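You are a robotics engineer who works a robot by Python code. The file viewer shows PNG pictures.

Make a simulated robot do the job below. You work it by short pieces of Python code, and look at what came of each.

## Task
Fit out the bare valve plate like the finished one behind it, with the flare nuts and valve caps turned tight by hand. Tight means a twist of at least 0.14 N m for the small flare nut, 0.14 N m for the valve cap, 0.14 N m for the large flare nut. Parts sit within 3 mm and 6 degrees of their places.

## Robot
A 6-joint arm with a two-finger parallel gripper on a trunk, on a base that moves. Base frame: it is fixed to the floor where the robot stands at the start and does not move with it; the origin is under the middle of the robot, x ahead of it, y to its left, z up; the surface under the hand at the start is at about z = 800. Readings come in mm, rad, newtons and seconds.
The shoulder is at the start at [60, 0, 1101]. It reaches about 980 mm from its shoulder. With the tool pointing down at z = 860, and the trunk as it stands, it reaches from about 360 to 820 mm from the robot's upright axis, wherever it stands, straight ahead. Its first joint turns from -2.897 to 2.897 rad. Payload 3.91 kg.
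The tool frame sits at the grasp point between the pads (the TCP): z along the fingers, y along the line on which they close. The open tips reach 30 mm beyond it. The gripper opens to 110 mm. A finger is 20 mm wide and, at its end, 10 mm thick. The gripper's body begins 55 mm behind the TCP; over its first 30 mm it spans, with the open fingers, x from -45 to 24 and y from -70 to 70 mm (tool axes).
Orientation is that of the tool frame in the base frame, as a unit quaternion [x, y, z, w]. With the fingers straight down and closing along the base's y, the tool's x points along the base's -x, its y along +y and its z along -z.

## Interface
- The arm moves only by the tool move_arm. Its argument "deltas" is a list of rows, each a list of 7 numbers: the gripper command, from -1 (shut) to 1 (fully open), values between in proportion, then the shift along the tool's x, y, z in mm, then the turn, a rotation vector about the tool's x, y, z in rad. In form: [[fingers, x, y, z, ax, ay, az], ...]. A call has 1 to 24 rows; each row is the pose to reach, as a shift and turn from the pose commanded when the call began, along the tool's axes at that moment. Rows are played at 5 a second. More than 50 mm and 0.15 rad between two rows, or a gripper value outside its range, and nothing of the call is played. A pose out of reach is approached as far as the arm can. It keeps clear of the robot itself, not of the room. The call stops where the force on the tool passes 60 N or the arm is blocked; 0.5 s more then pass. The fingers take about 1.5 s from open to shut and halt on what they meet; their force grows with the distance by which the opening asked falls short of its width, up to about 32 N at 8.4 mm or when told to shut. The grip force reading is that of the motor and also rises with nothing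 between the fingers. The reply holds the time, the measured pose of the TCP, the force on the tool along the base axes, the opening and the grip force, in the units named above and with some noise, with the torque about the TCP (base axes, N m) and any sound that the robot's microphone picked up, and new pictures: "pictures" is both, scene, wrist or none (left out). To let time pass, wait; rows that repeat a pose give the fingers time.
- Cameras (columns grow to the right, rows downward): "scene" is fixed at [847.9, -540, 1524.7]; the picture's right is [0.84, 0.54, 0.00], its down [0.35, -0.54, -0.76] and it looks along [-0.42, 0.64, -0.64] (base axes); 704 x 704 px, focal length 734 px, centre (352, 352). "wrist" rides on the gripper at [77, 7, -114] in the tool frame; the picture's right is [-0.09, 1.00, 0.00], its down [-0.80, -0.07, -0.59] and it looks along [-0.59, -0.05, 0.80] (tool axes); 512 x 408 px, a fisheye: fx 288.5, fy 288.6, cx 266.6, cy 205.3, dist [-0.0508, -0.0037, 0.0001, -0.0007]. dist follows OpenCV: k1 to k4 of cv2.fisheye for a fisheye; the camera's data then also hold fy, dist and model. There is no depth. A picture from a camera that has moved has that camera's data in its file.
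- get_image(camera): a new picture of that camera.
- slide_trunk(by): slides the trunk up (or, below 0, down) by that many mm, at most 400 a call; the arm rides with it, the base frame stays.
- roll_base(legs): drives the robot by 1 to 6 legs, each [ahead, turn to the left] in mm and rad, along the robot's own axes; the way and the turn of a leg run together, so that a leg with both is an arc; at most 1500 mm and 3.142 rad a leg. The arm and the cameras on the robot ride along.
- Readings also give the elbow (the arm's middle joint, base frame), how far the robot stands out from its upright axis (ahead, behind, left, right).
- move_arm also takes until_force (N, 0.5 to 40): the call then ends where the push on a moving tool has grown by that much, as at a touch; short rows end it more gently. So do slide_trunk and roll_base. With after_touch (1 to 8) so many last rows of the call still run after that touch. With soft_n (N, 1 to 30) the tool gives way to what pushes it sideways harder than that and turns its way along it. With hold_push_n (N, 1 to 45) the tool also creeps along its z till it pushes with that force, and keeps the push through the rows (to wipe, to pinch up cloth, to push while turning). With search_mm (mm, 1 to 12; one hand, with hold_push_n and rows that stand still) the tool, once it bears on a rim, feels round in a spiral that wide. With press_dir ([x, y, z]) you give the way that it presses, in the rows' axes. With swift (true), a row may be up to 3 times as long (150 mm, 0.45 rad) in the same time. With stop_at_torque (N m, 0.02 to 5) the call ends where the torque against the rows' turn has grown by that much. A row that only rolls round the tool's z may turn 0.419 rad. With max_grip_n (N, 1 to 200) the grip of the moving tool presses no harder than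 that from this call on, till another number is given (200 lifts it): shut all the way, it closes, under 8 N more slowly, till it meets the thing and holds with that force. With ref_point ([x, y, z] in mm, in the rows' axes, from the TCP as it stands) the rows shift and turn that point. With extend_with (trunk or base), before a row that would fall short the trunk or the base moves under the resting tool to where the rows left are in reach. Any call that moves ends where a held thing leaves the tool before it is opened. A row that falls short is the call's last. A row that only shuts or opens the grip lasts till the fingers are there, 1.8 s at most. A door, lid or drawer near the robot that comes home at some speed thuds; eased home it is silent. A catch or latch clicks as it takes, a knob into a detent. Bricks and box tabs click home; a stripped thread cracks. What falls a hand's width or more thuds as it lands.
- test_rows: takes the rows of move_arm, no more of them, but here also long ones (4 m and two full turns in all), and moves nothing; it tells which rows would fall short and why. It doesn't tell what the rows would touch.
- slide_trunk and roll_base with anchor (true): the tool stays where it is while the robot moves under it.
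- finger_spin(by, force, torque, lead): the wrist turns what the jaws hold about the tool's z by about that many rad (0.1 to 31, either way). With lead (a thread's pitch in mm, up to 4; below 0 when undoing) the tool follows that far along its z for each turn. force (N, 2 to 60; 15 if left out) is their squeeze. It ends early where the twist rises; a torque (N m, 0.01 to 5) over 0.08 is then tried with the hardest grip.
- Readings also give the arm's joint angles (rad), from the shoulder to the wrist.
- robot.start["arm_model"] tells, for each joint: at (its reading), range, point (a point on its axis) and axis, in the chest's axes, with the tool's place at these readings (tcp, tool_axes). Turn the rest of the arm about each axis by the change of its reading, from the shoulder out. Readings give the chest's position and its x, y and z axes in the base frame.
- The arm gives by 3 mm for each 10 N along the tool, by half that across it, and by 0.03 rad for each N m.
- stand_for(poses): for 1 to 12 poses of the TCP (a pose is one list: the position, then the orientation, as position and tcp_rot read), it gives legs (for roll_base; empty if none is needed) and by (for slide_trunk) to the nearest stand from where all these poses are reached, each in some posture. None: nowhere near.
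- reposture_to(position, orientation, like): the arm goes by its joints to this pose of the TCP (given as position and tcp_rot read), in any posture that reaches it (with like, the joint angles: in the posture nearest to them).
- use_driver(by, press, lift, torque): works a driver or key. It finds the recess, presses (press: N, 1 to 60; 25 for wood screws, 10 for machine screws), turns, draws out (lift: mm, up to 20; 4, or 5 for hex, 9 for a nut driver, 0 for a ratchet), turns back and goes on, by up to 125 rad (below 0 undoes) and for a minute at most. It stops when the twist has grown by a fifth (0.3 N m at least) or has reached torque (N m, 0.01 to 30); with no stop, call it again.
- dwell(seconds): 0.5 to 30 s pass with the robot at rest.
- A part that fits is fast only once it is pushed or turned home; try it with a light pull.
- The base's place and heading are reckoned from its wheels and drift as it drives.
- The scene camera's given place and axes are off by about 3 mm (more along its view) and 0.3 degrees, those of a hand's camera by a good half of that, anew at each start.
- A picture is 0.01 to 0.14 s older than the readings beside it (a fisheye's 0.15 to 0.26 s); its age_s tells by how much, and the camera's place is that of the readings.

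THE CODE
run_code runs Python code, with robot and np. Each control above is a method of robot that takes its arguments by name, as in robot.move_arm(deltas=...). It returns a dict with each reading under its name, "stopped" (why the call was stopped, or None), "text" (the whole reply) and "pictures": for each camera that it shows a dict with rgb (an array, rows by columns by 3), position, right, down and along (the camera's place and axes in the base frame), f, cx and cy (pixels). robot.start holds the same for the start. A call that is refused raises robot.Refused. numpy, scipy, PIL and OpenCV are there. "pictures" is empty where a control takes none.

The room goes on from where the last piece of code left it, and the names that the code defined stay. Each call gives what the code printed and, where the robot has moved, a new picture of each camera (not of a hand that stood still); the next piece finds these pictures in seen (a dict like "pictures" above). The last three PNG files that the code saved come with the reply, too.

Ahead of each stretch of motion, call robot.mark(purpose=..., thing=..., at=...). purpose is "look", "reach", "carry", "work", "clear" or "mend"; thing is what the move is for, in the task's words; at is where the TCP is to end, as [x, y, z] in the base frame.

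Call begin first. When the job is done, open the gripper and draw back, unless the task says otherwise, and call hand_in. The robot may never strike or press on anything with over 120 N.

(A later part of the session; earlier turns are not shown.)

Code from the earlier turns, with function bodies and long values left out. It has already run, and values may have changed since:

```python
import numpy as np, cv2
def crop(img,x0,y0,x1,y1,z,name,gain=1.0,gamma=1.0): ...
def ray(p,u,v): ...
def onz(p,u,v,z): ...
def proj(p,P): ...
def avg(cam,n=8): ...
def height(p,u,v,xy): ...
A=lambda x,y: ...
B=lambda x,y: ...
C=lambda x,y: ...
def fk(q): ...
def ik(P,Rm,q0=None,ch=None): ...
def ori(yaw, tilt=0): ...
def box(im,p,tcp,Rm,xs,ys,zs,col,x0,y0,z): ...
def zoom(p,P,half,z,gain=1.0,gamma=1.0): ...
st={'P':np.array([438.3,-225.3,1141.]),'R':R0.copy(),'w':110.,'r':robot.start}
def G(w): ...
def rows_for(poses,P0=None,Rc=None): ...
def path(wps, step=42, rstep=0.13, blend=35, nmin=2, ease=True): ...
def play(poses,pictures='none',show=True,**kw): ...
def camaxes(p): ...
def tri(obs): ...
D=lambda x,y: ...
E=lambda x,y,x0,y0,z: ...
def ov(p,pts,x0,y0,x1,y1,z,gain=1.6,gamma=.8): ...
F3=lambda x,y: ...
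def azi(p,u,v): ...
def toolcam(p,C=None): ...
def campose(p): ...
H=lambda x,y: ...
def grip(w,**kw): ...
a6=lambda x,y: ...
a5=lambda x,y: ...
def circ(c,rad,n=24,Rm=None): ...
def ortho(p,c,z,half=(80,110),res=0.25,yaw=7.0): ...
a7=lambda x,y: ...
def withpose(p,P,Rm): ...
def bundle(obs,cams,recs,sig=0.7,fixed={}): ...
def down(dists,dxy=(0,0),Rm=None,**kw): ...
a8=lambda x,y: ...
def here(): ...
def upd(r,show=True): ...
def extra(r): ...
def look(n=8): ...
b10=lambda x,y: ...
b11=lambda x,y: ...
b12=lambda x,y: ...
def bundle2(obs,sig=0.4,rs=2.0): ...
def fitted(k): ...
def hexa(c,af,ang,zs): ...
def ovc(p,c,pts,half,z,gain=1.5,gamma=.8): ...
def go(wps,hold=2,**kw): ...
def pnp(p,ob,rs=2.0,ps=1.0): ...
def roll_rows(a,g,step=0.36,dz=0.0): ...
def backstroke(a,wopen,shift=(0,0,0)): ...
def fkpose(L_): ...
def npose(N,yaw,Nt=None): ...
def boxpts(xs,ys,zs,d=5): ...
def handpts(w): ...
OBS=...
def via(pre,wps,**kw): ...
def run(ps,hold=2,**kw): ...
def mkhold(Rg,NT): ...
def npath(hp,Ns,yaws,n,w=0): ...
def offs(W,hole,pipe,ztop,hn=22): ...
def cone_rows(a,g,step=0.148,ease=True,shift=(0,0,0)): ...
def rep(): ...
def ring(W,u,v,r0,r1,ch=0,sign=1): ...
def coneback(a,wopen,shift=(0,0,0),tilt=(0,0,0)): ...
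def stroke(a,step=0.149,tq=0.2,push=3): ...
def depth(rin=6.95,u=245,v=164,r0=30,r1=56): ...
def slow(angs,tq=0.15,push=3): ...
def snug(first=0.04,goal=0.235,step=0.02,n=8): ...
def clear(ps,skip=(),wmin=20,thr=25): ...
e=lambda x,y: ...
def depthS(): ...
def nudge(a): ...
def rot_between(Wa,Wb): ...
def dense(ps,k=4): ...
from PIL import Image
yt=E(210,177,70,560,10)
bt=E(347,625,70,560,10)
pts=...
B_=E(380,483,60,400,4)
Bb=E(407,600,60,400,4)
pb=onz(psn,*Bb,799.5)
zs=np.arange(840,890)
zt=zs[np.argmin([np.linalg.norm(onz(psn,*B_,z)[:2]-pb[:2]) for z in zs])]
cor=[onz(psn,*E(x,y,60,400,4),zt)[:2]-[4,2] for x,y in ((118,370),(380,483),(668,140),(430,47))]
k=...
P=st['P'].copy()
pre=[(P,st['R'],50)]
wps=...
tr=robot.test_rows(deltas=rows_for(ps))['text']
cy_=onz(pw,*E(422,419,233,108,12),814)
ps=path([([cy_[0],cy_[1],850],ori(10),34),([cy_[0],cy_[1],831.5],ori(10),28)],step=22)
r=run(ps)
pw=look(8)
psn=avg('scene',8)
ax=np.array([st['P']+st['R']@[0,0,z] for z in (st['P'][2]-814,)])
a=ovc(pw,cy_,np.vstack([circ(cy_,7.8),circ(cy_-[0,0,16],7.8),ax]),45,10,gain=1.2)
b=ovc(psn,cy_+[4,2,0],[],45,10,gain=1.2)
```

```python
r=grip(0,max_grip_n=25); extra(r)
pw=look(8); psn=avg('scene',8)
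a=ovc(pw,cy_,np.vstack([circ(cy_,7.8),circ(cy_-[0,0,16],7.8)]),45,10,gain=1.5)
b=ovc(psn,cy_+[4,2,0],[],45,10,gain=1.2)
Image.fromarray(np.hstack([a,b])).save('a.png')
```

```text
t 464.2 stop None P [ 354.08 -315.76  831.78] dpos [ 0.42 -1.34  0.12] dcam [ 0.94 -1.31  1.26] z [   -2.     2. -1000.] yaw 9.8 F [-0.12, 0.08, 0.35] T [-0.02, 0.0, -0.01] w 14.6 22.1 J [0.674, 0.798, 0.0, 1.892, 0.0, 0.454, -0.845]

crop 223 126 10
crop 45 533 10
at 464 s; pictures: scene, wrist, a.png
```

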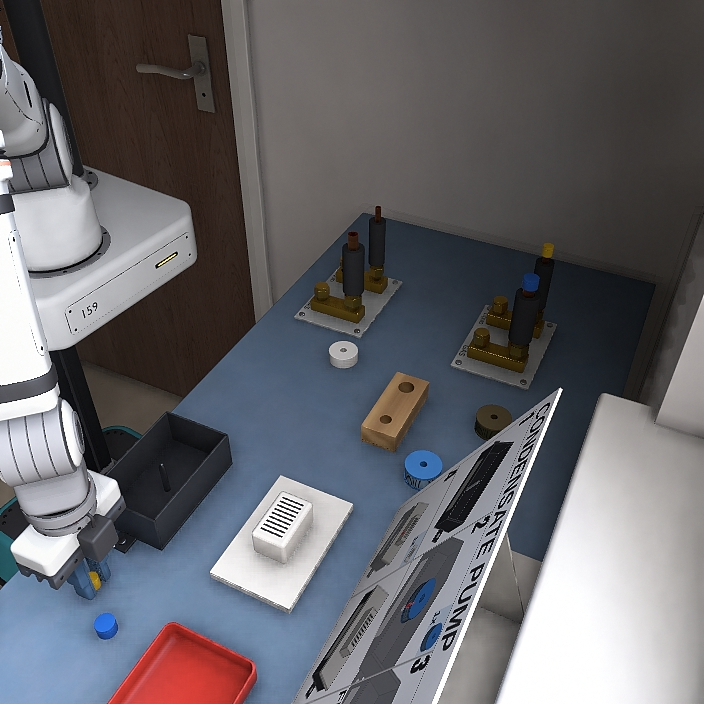

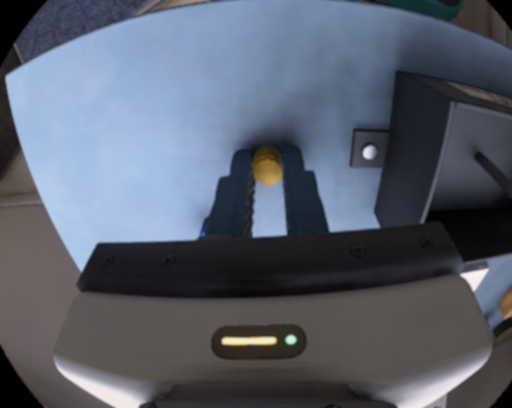

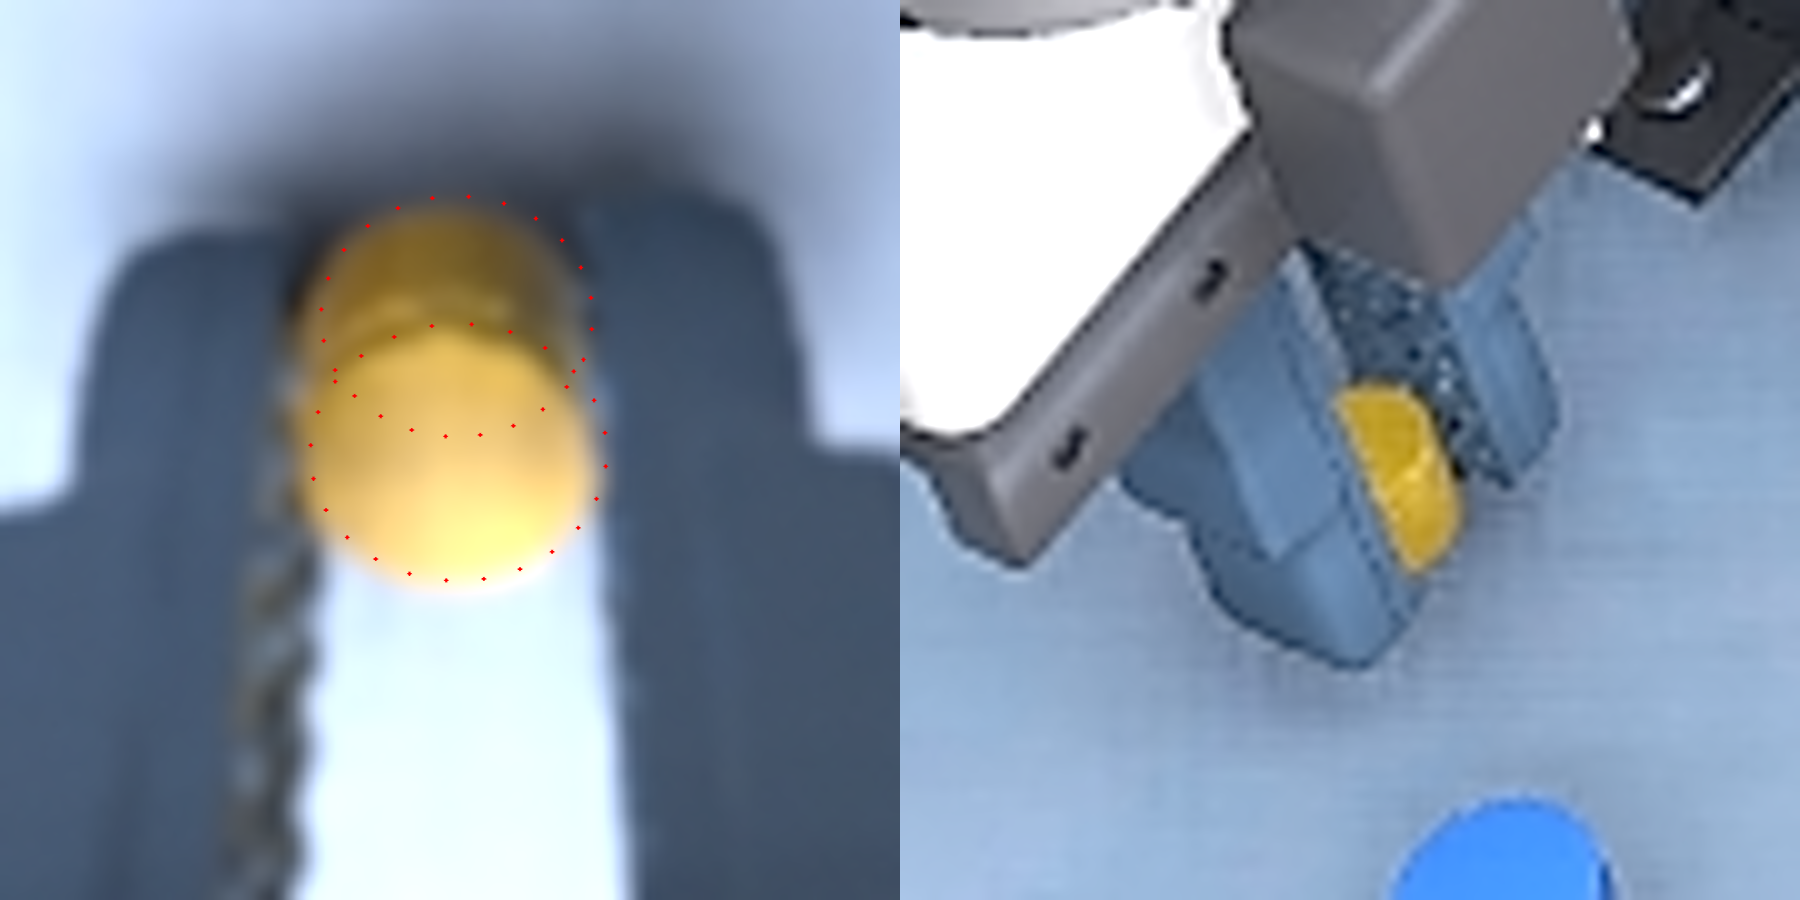

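```python
ct=onz(pw,*E(448,457,223,126,10),814); CT=st['R'].T@(ct-st['P']); print(CT)
BT=np.array([CT[0],0,st['P'][2]-798]); print(BT)
robot.mark(purpose='carry',thing='small (yellow) dust cap',at=[319.3,339.7,981])
Rg=ori(33); tgt=np.array([319.3,339.7,967])-Rg@BT; print(tgt)
P=st['P'].copy()
ps=path([(P+[0,0,95],ori(10),0),([350,-200,975],ori(14),0),([335,180,1028],ori(30),0),(tgt+[1,-12,24],Rg,0),(tgt+[0,0,14],Rg,0),(tgt,Rg,0)],step=46,blend=30)
clear(ps,wmin=15)
for p_,R_,w_ in ps[-7:]: print(np.round(p_+R_@BT))
r=run(ps); extra(r)
pw=look(10); psn=avg('scene',12)
b=st['P']+st['R']@BT; print(b)
a=ovc(pw,b,np.vstack([circ([319.3,339.7,961],4.75,12),circ([319.3,339.7,936],4.75,12)]),42,10,gain=2); c=ovc(psn,[323,342,961],[],28,15,gain=2)
Image.fromarray(np.hstack([a,c])).save('a.png')
```

```text
[ 1.09  0.02 17.79]
[ 1.09  0.   33.78]
[ 320.22  340.29 1000.78]
{('pipeS', 'finger'): (10.1, 18)}
[336. 132. 988.]
[334. 176. 993.]
[330. 220. 993.]
[326. 264. 992.]
[322. 308. 990.]
[320. 336. 981.]
[319. 340. 967.]
t 468.6 stop None P [321.27 341.57 999.98] dpos [ 0.73 -1.37  0.82] dcam [ 0.29 -2.5   1.61] z [    1.     1. -1000.] yaw 33.1 F [0.11, 0.37, -0.23] T [0.01, 0.02, 0.01] w 14.6 22.3 J [-0.752, 0.461, 0.0, 1.904, 0.0, 0.775, 0.175]

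[320.4  341.01 966.2 ]
crop 225 116 10
crop 350 177 15
at 469 s; pictures: scene, wrist, a.png
```

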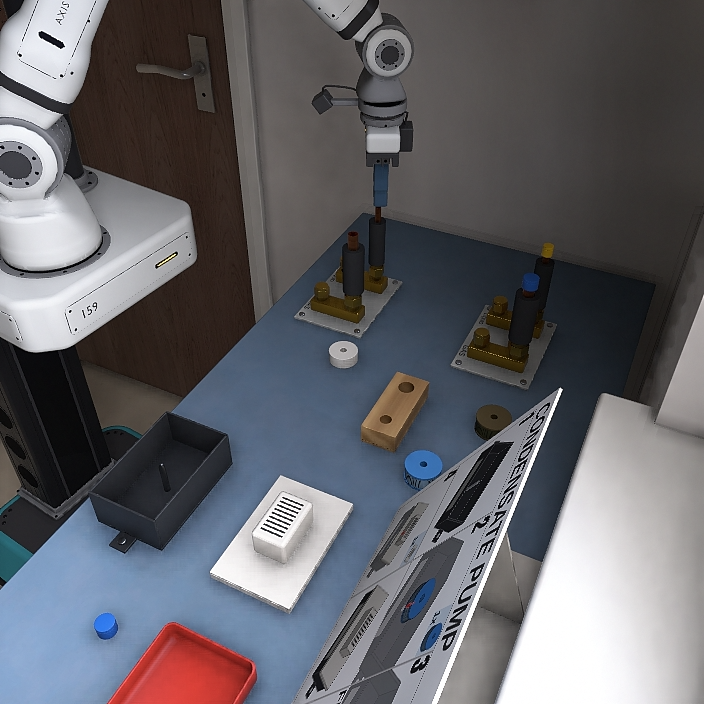

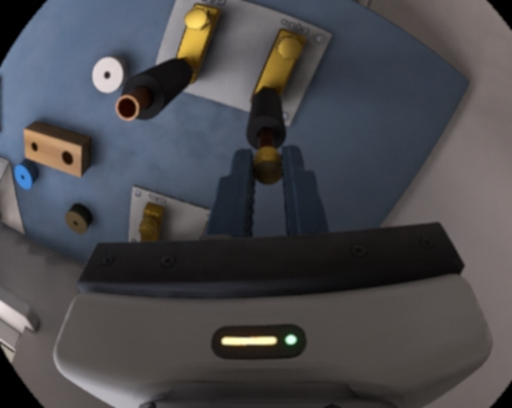

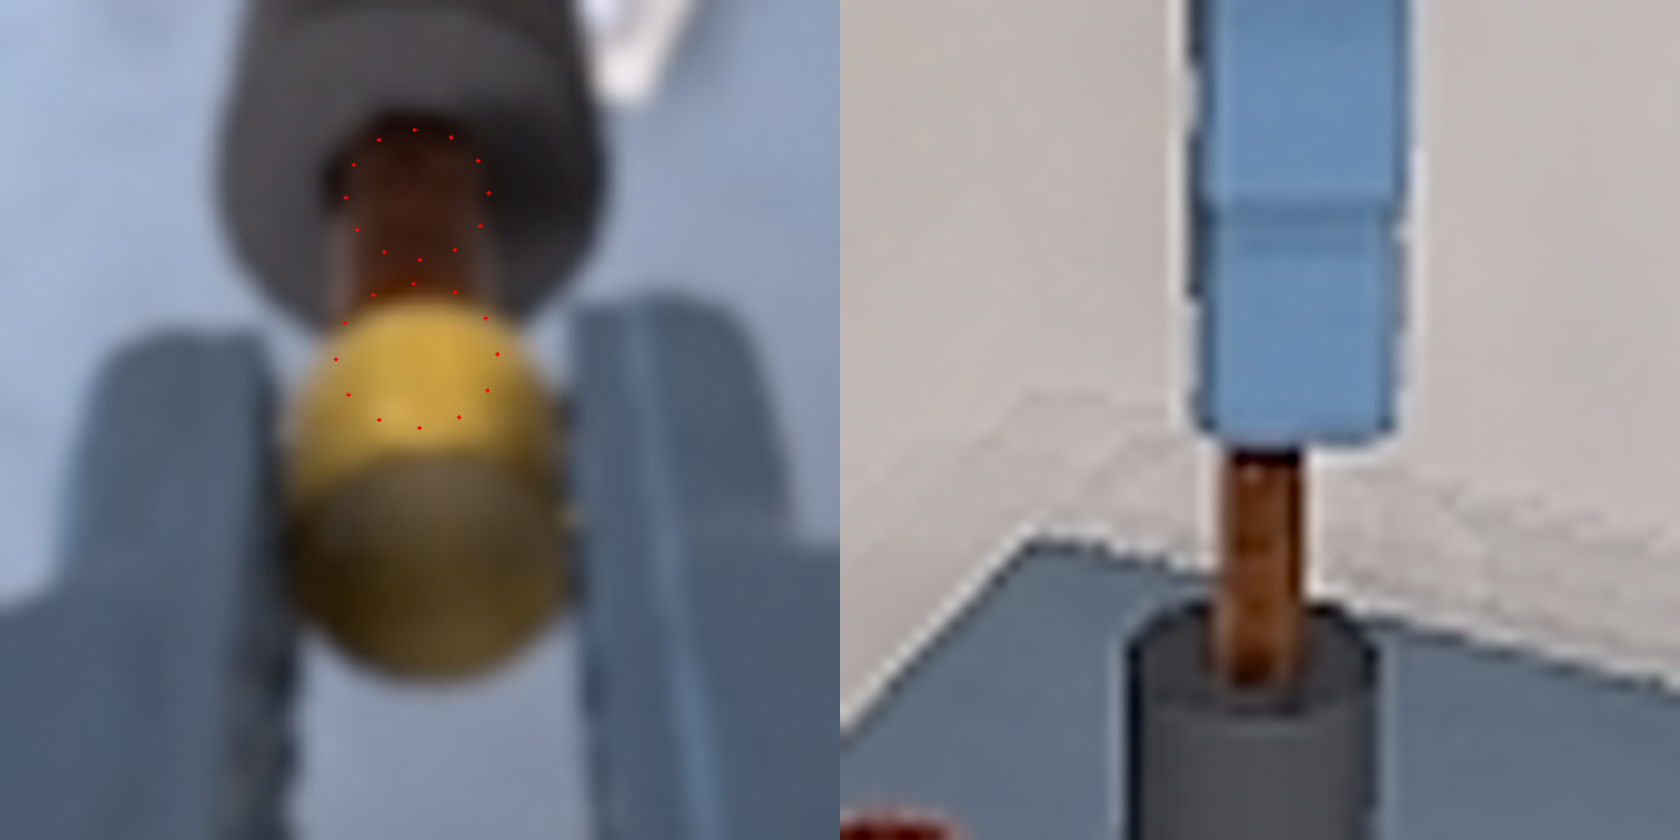

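```python
r=down([1.0,2.5,4,5.5,7,9,12,15],(-1.06,-1.39),until_force=2.5); extra(r)
pw=look(8); psn=avg('scene',10)
b=st['P']+st['R']@BT; print(b)
a=ovc(pw,b,[],42,10,gain=2); c=ovc(psn,[323,342,961],[],28,15,gain=2)
Image.fromarray(np.hstack([a,c])).save('a.png')
```

```text
t 470.7 stop stopped in row 8: the force on the tool changed by as much as was asked; the commanded pose now lies on the row's line, as far along as the tool got P [321.94 340.15 992.02] dpos [ 0.66 -1.05  1.08] dcam [-1.28 -2.98  1.16] z [    1.     1. -1000.] yaw 33.0 F [0.8, -0.2, -0.3] T [-0.05, -0.01, 0.0] w 14.6 22.0 J [-0.749, 0.473, 0.0, 1.911, 0.0, 0.756, 0.173]
stopped in row 8: the force on the tool changed by as much as was asked; the commanded pose now lies on the row's line, as far along as the tool got
[321.07 339.59 958.24]
crop 225 116 10
crop 350 177 15
at 471 s; pictures: scene, wrist, a.png
```

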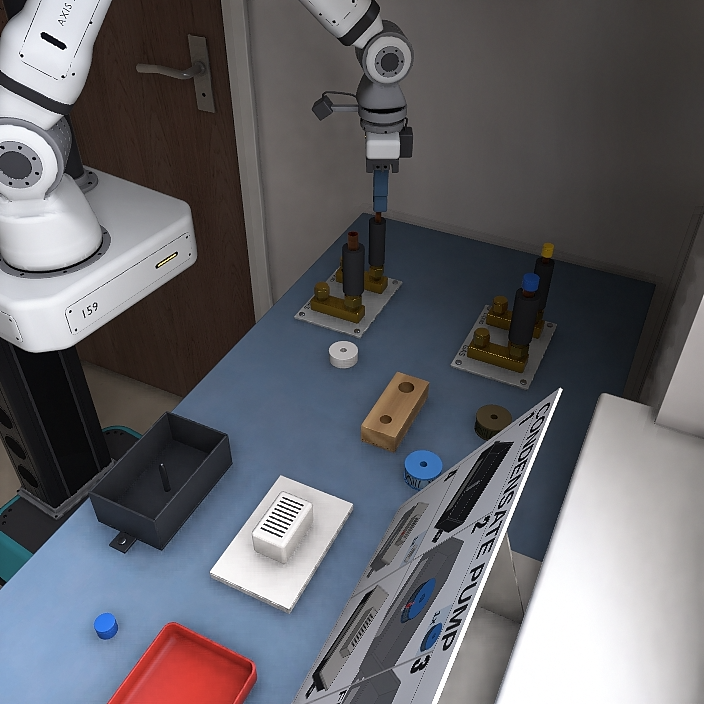

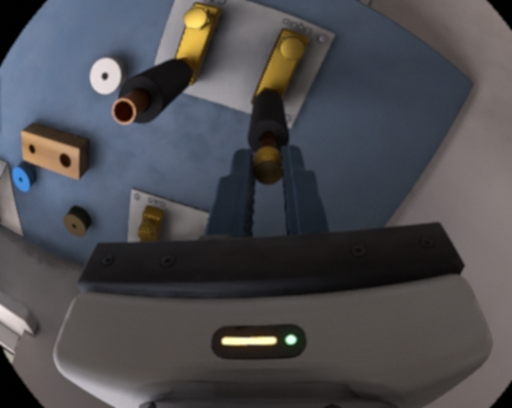

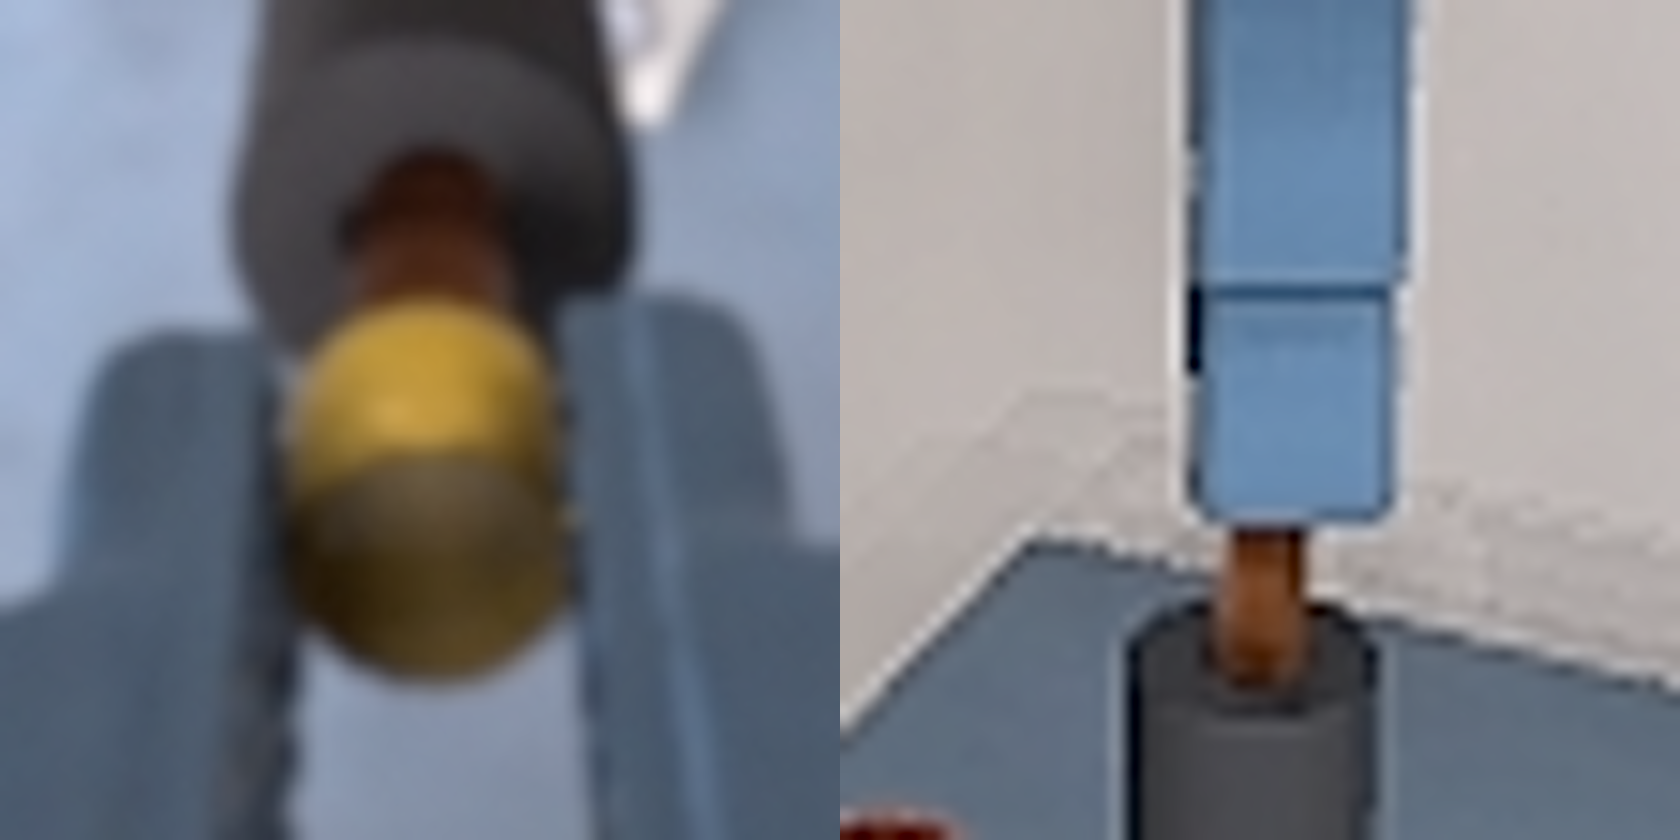

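```python
robot.mark(purpose='work',thing='small (yellow) dust cap',at=[320.5,340,981])
r=down([0,1.5,3,5,7,9,11,13],(-1.3,-0.3),until_force=6); extra(r)
pw=look(8); psn=avg('scene',10)
b=st['P']+st['R']@BT; print(b)
a=ovc(pw,b,[],42,10,gain=2); c=ovc(psn,[323,342,961],[],28,15,gain=2)
Image.fromarray(np.hstack([a,c])).save('a.png')
```

```text
t 473.1 stop stopped in row 8: the force on the tool changed by as much as was asked; the commanded pose now lies on the row's line, as far along as the tool got P [320.06 340.43 980.51] dpos [-0.16 -1.23 -0.11] dcam [-0.3  -0.9   1.02] z [    1.     1. -1000.] yaw 33.0 F [0.0, 0.2, 1.0] T [0.02, -0.02, 0.03] w 14.6 22.0 J [-0.752, 0.49, 0.0, 1.922, 0.0, 0.728, 0.176]
stopped in row 8: the force on the tool changed by as much as was asked; the commanded pose now lies on the row's line, as far along as the tool got
[319.19 339.88 946.73]
crop 225 116 10
crop 350 177 15
at 473 s; pictures: scene, wrist, a.png
```

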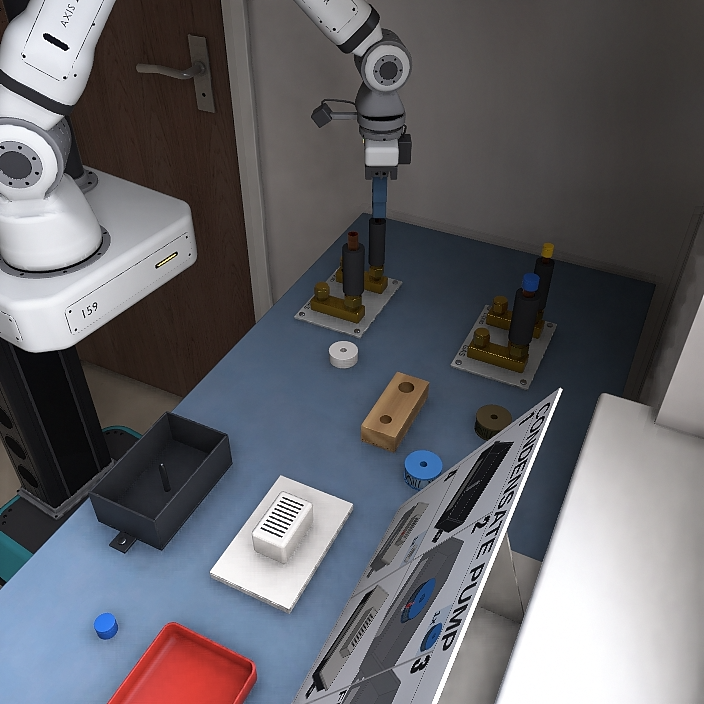

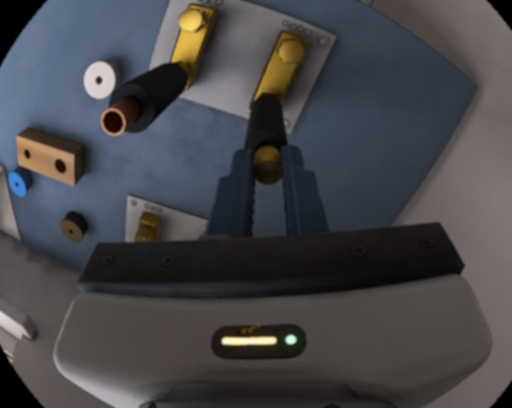

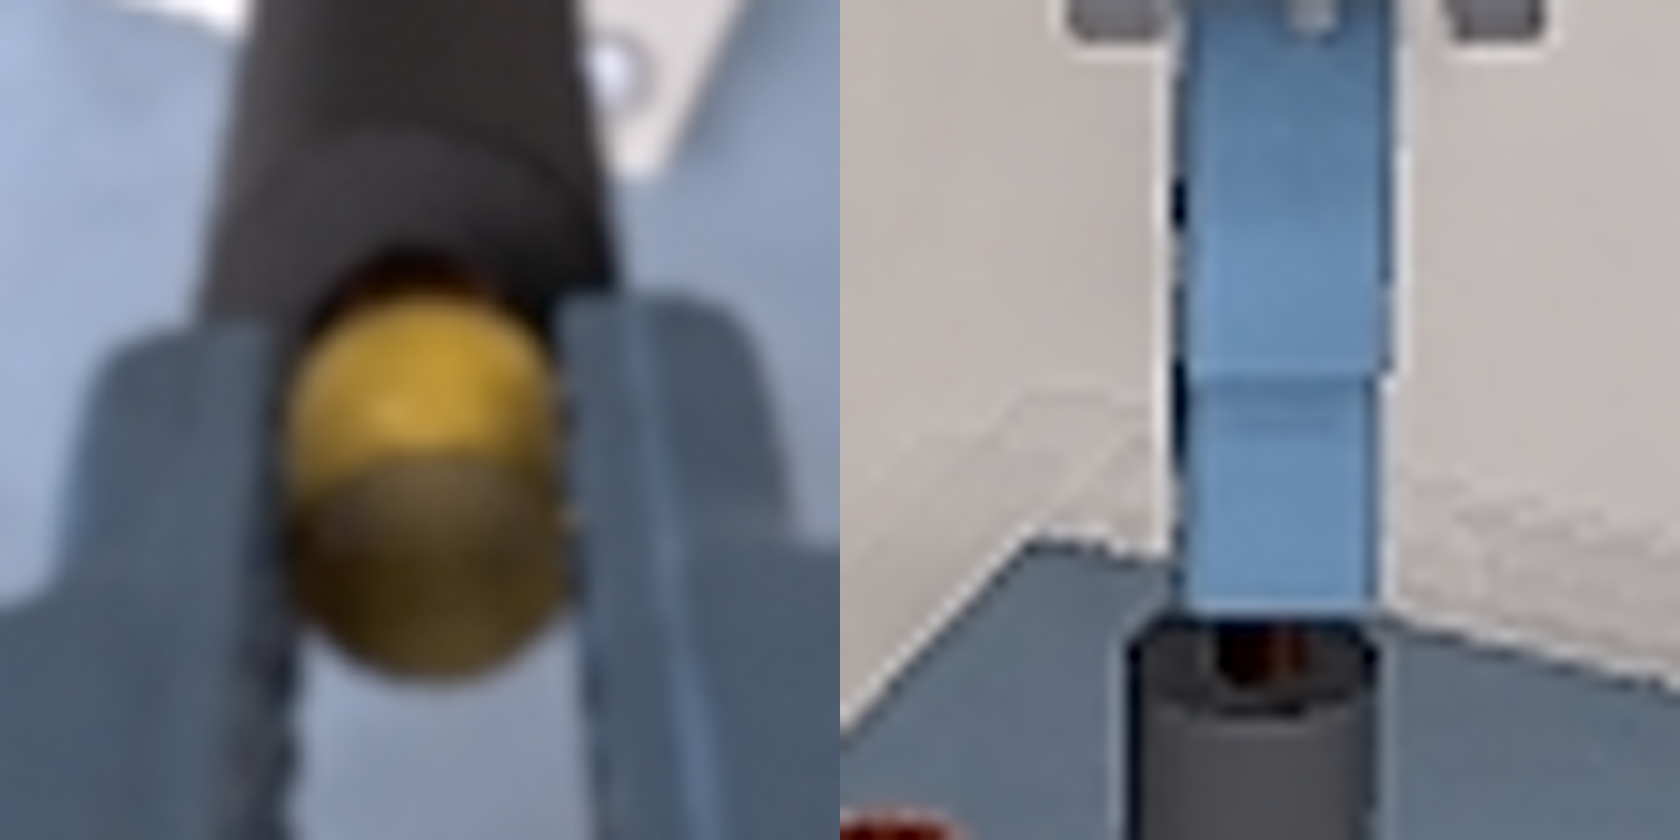

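```python
r=down([1.5,3,4.5,6,7],(0,0),until_force=14); extra(r)
pw=look(8)
b=st['P']+st['R']@BT; print(b)
a=ovc(pw,b,[],42,10,gain=2)
Image.fromarray(a).save('a.png')
```

```text
t 474.8 stop stopped in row 5: the force on the tool changed by as much as was asked; the commanded pose now lies on the row's line, as far along as the tool got P [319.43 341.21 980.74] dpos [-0.23 -0.61 -0.54] dcam [-0.53 -2.16  0.54] z [    3.     3. -1000.] yaw 33.1 F [0.5, 0.1, 3.4] T [0.0, -0.01, -0.01] w 14.6 21.8 J [-0.754, 0.489, 0.0, 1.923, 0.0, 0.726, 0.176]
heard: snap
stopped in row 5: the force on the tool changed by as much as was asked; the commanded pose now lies on the row's line, as far along as the tool got
[318.61 340.7  946.95]
crop 225 116 10
at 475 s; pictures: scene, wrist, a.png
```

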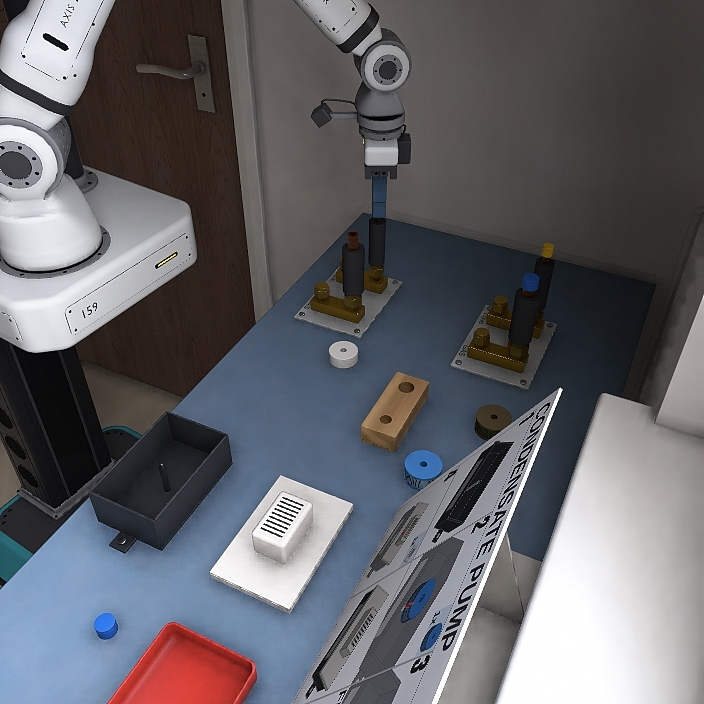

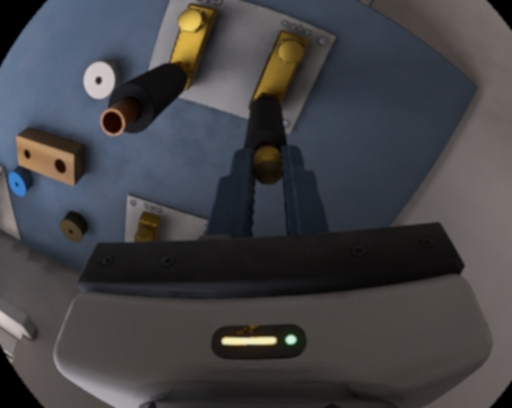

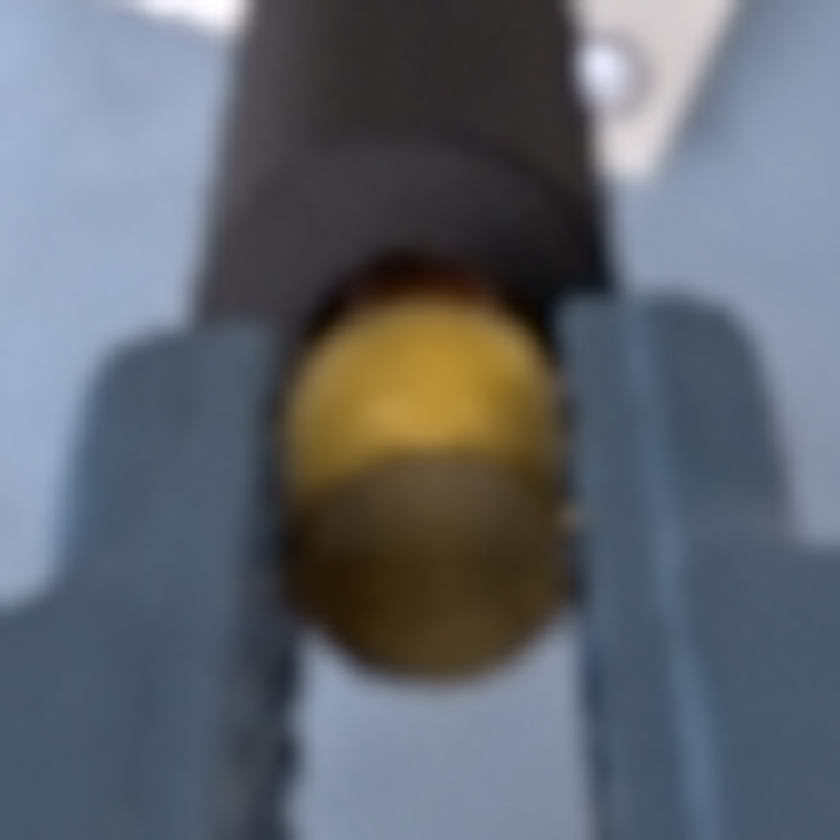

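```python
OBS['pipeS']=(319.3,339.7,7.7,964)
robot.mark(purpose='clear',thing='small (yellow) dust cap',at=[320,340,1025])
grip(32)
robot.mark(purpose='reach',thing='large (blue) dust cap',at=[406,-344.4,831])
P=st['P'].copy()
ps=path([(P+[0,0,48],st['R'],36),([345,170,1028],ori(30),40),([398,-250,965],ori(14),44),([406,-344.4,920],ori(10),44),([406,-344.4,868],ori(10),44)],step=46,blend=28)
clear(ps); print(len(ps))
r=run(ps); extra(r)
pw=look(8); psn=avg('scene',10)
c=np.array([406,-344.4,814])
a=ovc(pw,c,np.vstack([circ(c,10.8),circ(c-[0,0,16],10.8)]),35,12,gain=1.0)
b=ovc(psn,[322,300,900],[],70,6)
Image.fromarray(np.hstack([a,b])).save('a.png')
```

```text
t 475.6 stop None P [318.46 340.3  979.14] dpos [ 1.14 -0.4   0.16] dcam [ 0.55 -1.73  0.18] z [    1.     1. -1000.] yaw 33.1 F [0.18, 0.11, 1.44] T [-0.04, -0.01, 0.01] w 31.4 0.1 J [-0.754, 0.49, 0.0, 1.927, 0.0, 0.723, 0.176]
{('pipeS', 'finger'): (12.2, 0)}
20
t 480.1 stop None P [ 404.07 -344.91  870.5 ] dpos [ 0.83 -1.19  0.3 ] dcam [-0.06 -3.74  0.79] z [   -6.     1. -1000.] yaw 9.7 F [0.3, 0.35, 0.0] T [0.01, 0.0, 0.0] w 43.7 0.0 J [0.658, 0.808, 0.0, 1.695, -0.005, 0.644, -0.824]

crop 233 111 12
crop 293 181 6
at 480 s; pictures: scene, wrist, a.png
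```

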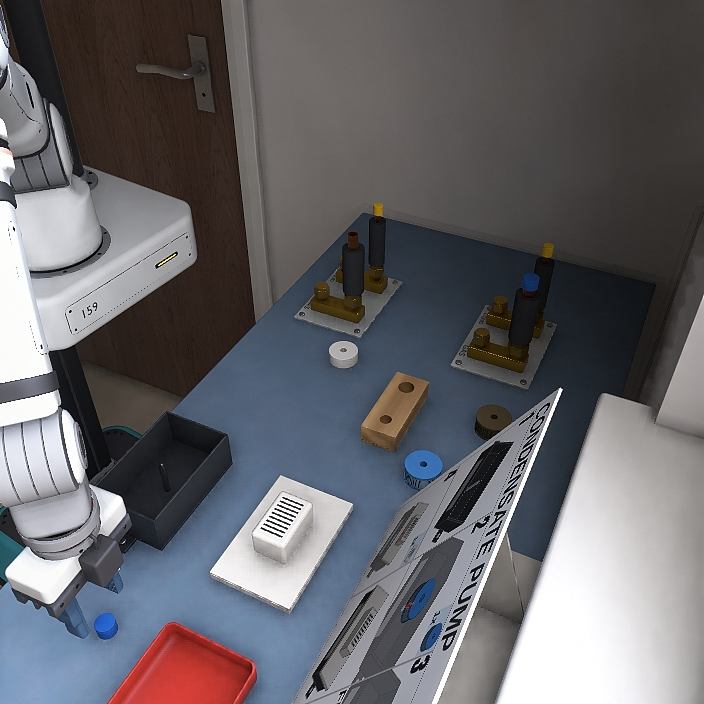

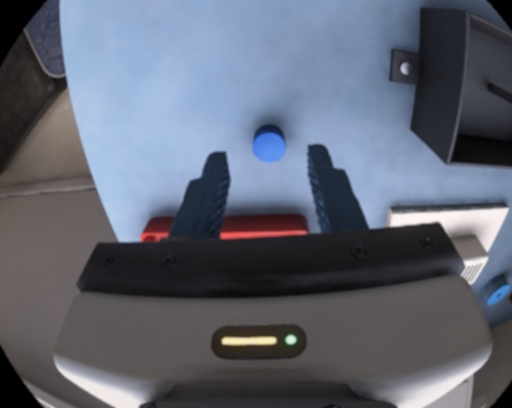

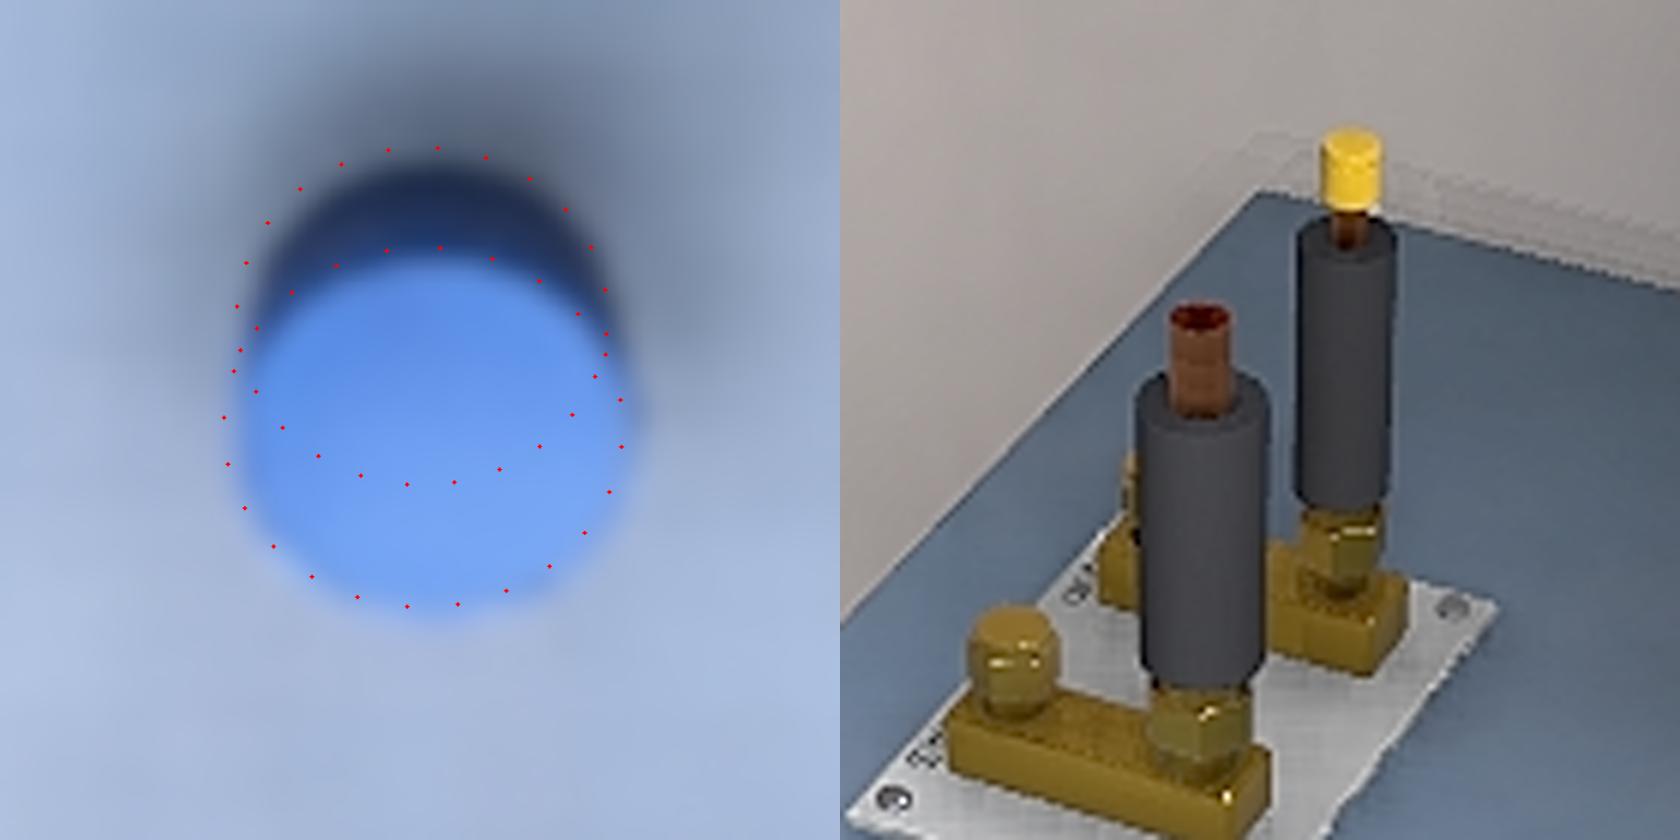

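```python
cb_=onz(pw,*E(437,440,233,111,12),814); print(cb_)
ps=path([([cb_[0]-0.4,cb_[1],850],ori(10),39),([cb_[0]-0.4,cb_[1],831.5],ori(10),34)],step=22)
r=run(ps); extra(r)
pw=look(8); psn=avg('scene',8)
ax=np.array([st['P']+st['R']@[0,0,z] for z in (st['P'][2]-814,)])
a=ovc(pw,cb_,np.vstack([circ(cb_,10.9),circ(cb_-[0,0,16],10.9),ax]),45,10,gain=1.2)
b=ovc(psn,cb_+[4,2,0],[],45,10,gain=1.2)
Image.fromarray(np.hstack([a,b])).save('a.png')
```

```text
[ 406.48 -343.59  814.  ]
t 481.5 stop None P [ 407.31 -344.78  831.83] dpos [-0.11  0.18 -0.93] dcam [-1.06 -1.53  0.11] z [    7.    -3. -1000.] yaw 10.0 F [0.11, -0.03, -0.01] T [0.06, -0.02, -0.01] w 33.7 0.0 J [0.656, 0.881, 0.0, 1.684, 0.003, 0.569, -0.833]

crop 225 127 10
crop 60 578 10
at 481 s; pictures: scene, wrist, a.png
```

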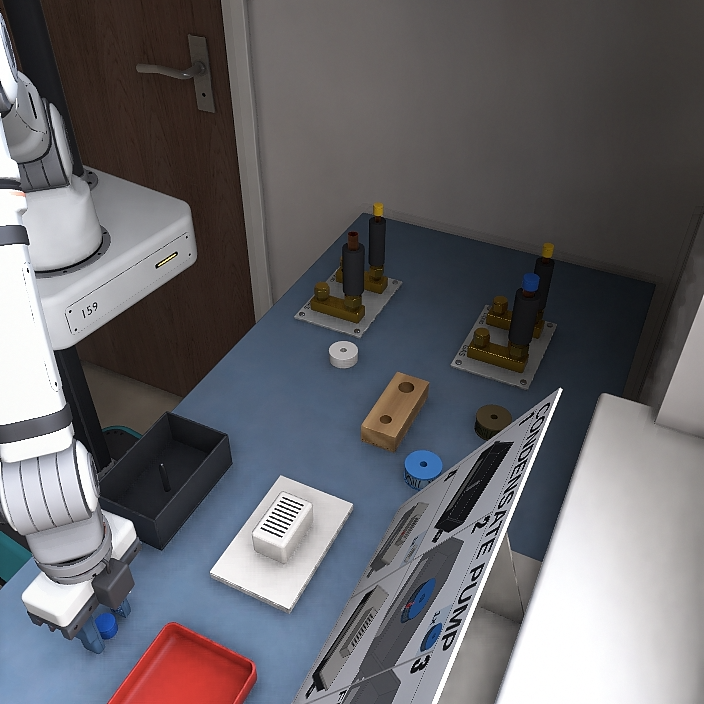

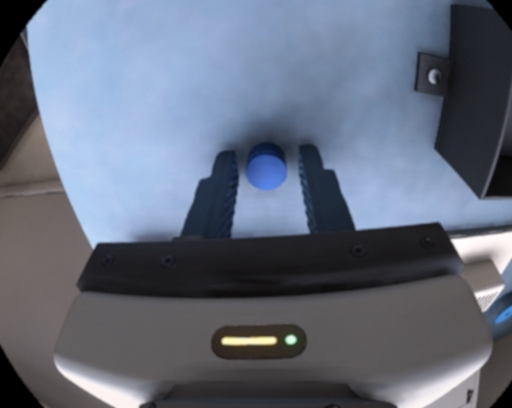

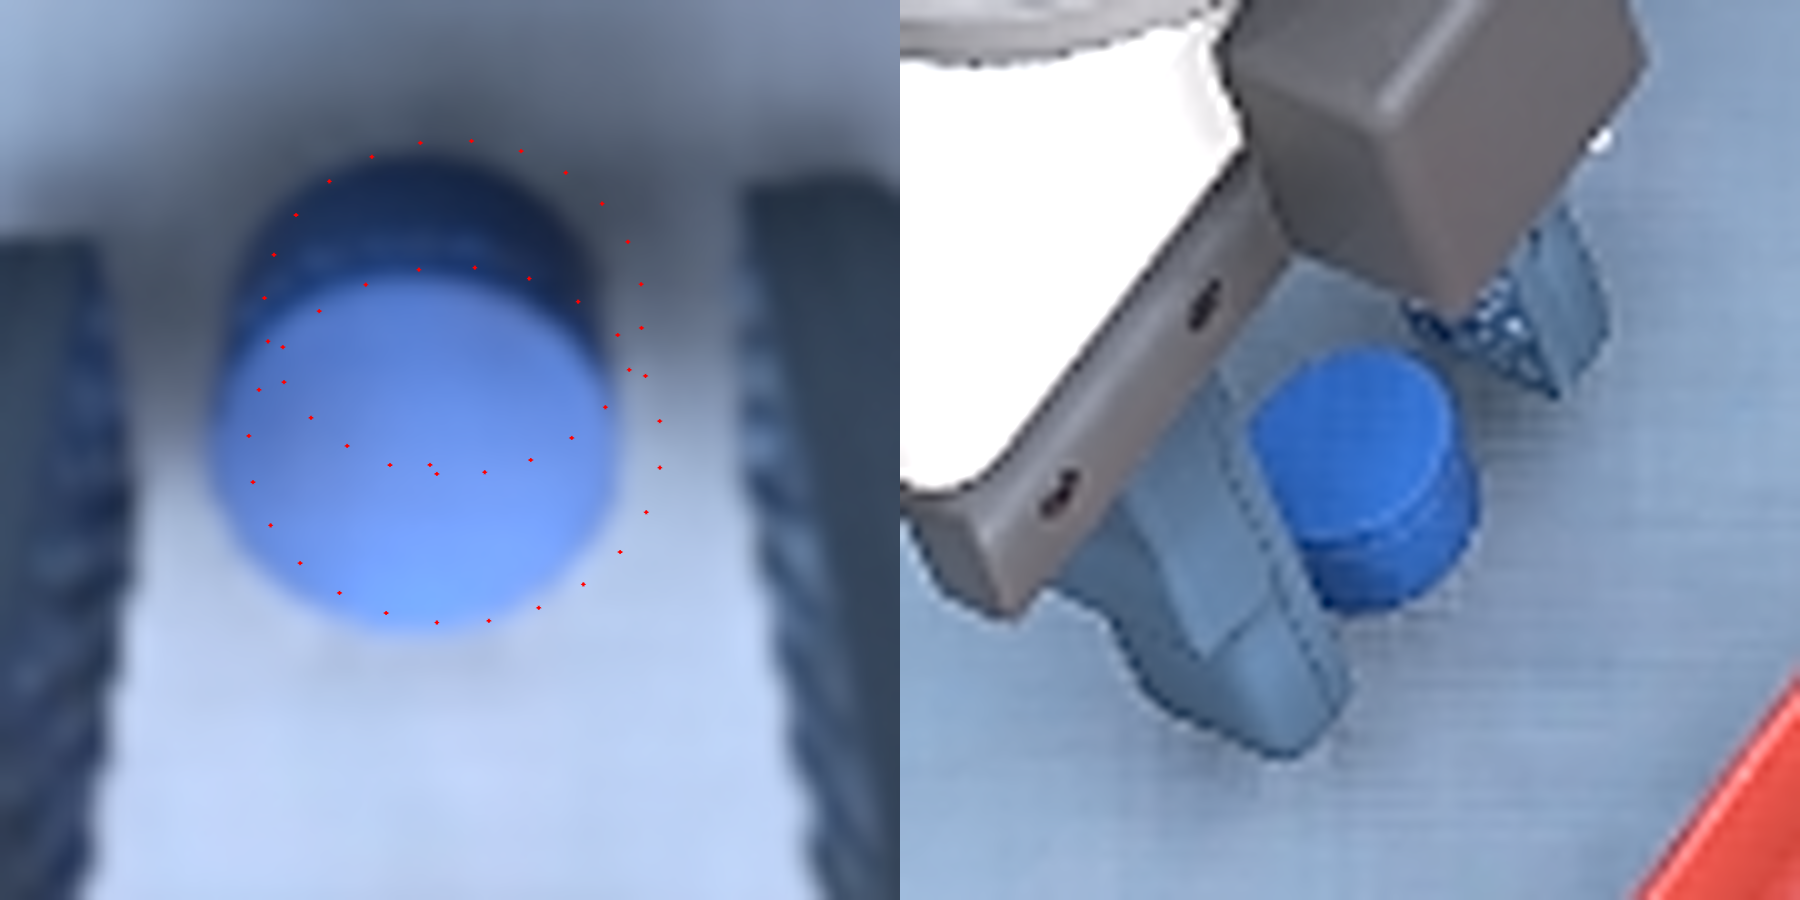

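```python
r=grip(0,max_grip_n=25); extra(r)
pw=look(8)
c0=st['P']+st['R']@[0.3,0,st['P'][2]-814]
a=ovc(pw,c0,np.vstack([circ(c0,10.9),circ(c0-[0,0,16],10.9)]),45,10,gain=1.8)
b=ovc(pw,c0,[],45,10,gain=1.8)
Image.fromarray(np.hstack([a,b])).save('a.png')
```

```text
t 482.4 stop None P [ 406.83 -344.41  831.83] dpos [ 1.27 -0.99  0.07] dcam [ 1.23 -2.39  0.21] z [    5.    -1. -1000.] yaw 10.0 F [-0.11, -0.19, 0.27] T [0.02, 0.0, -0.04] w 20.8 24.2 J [0.656, 0.881, 0.0, 1.684, 0.003, 0.572, -0.833]

crop 222 128 10
crop 222 128 10
at 482 s; pictures: scene, wrist, a.png
```

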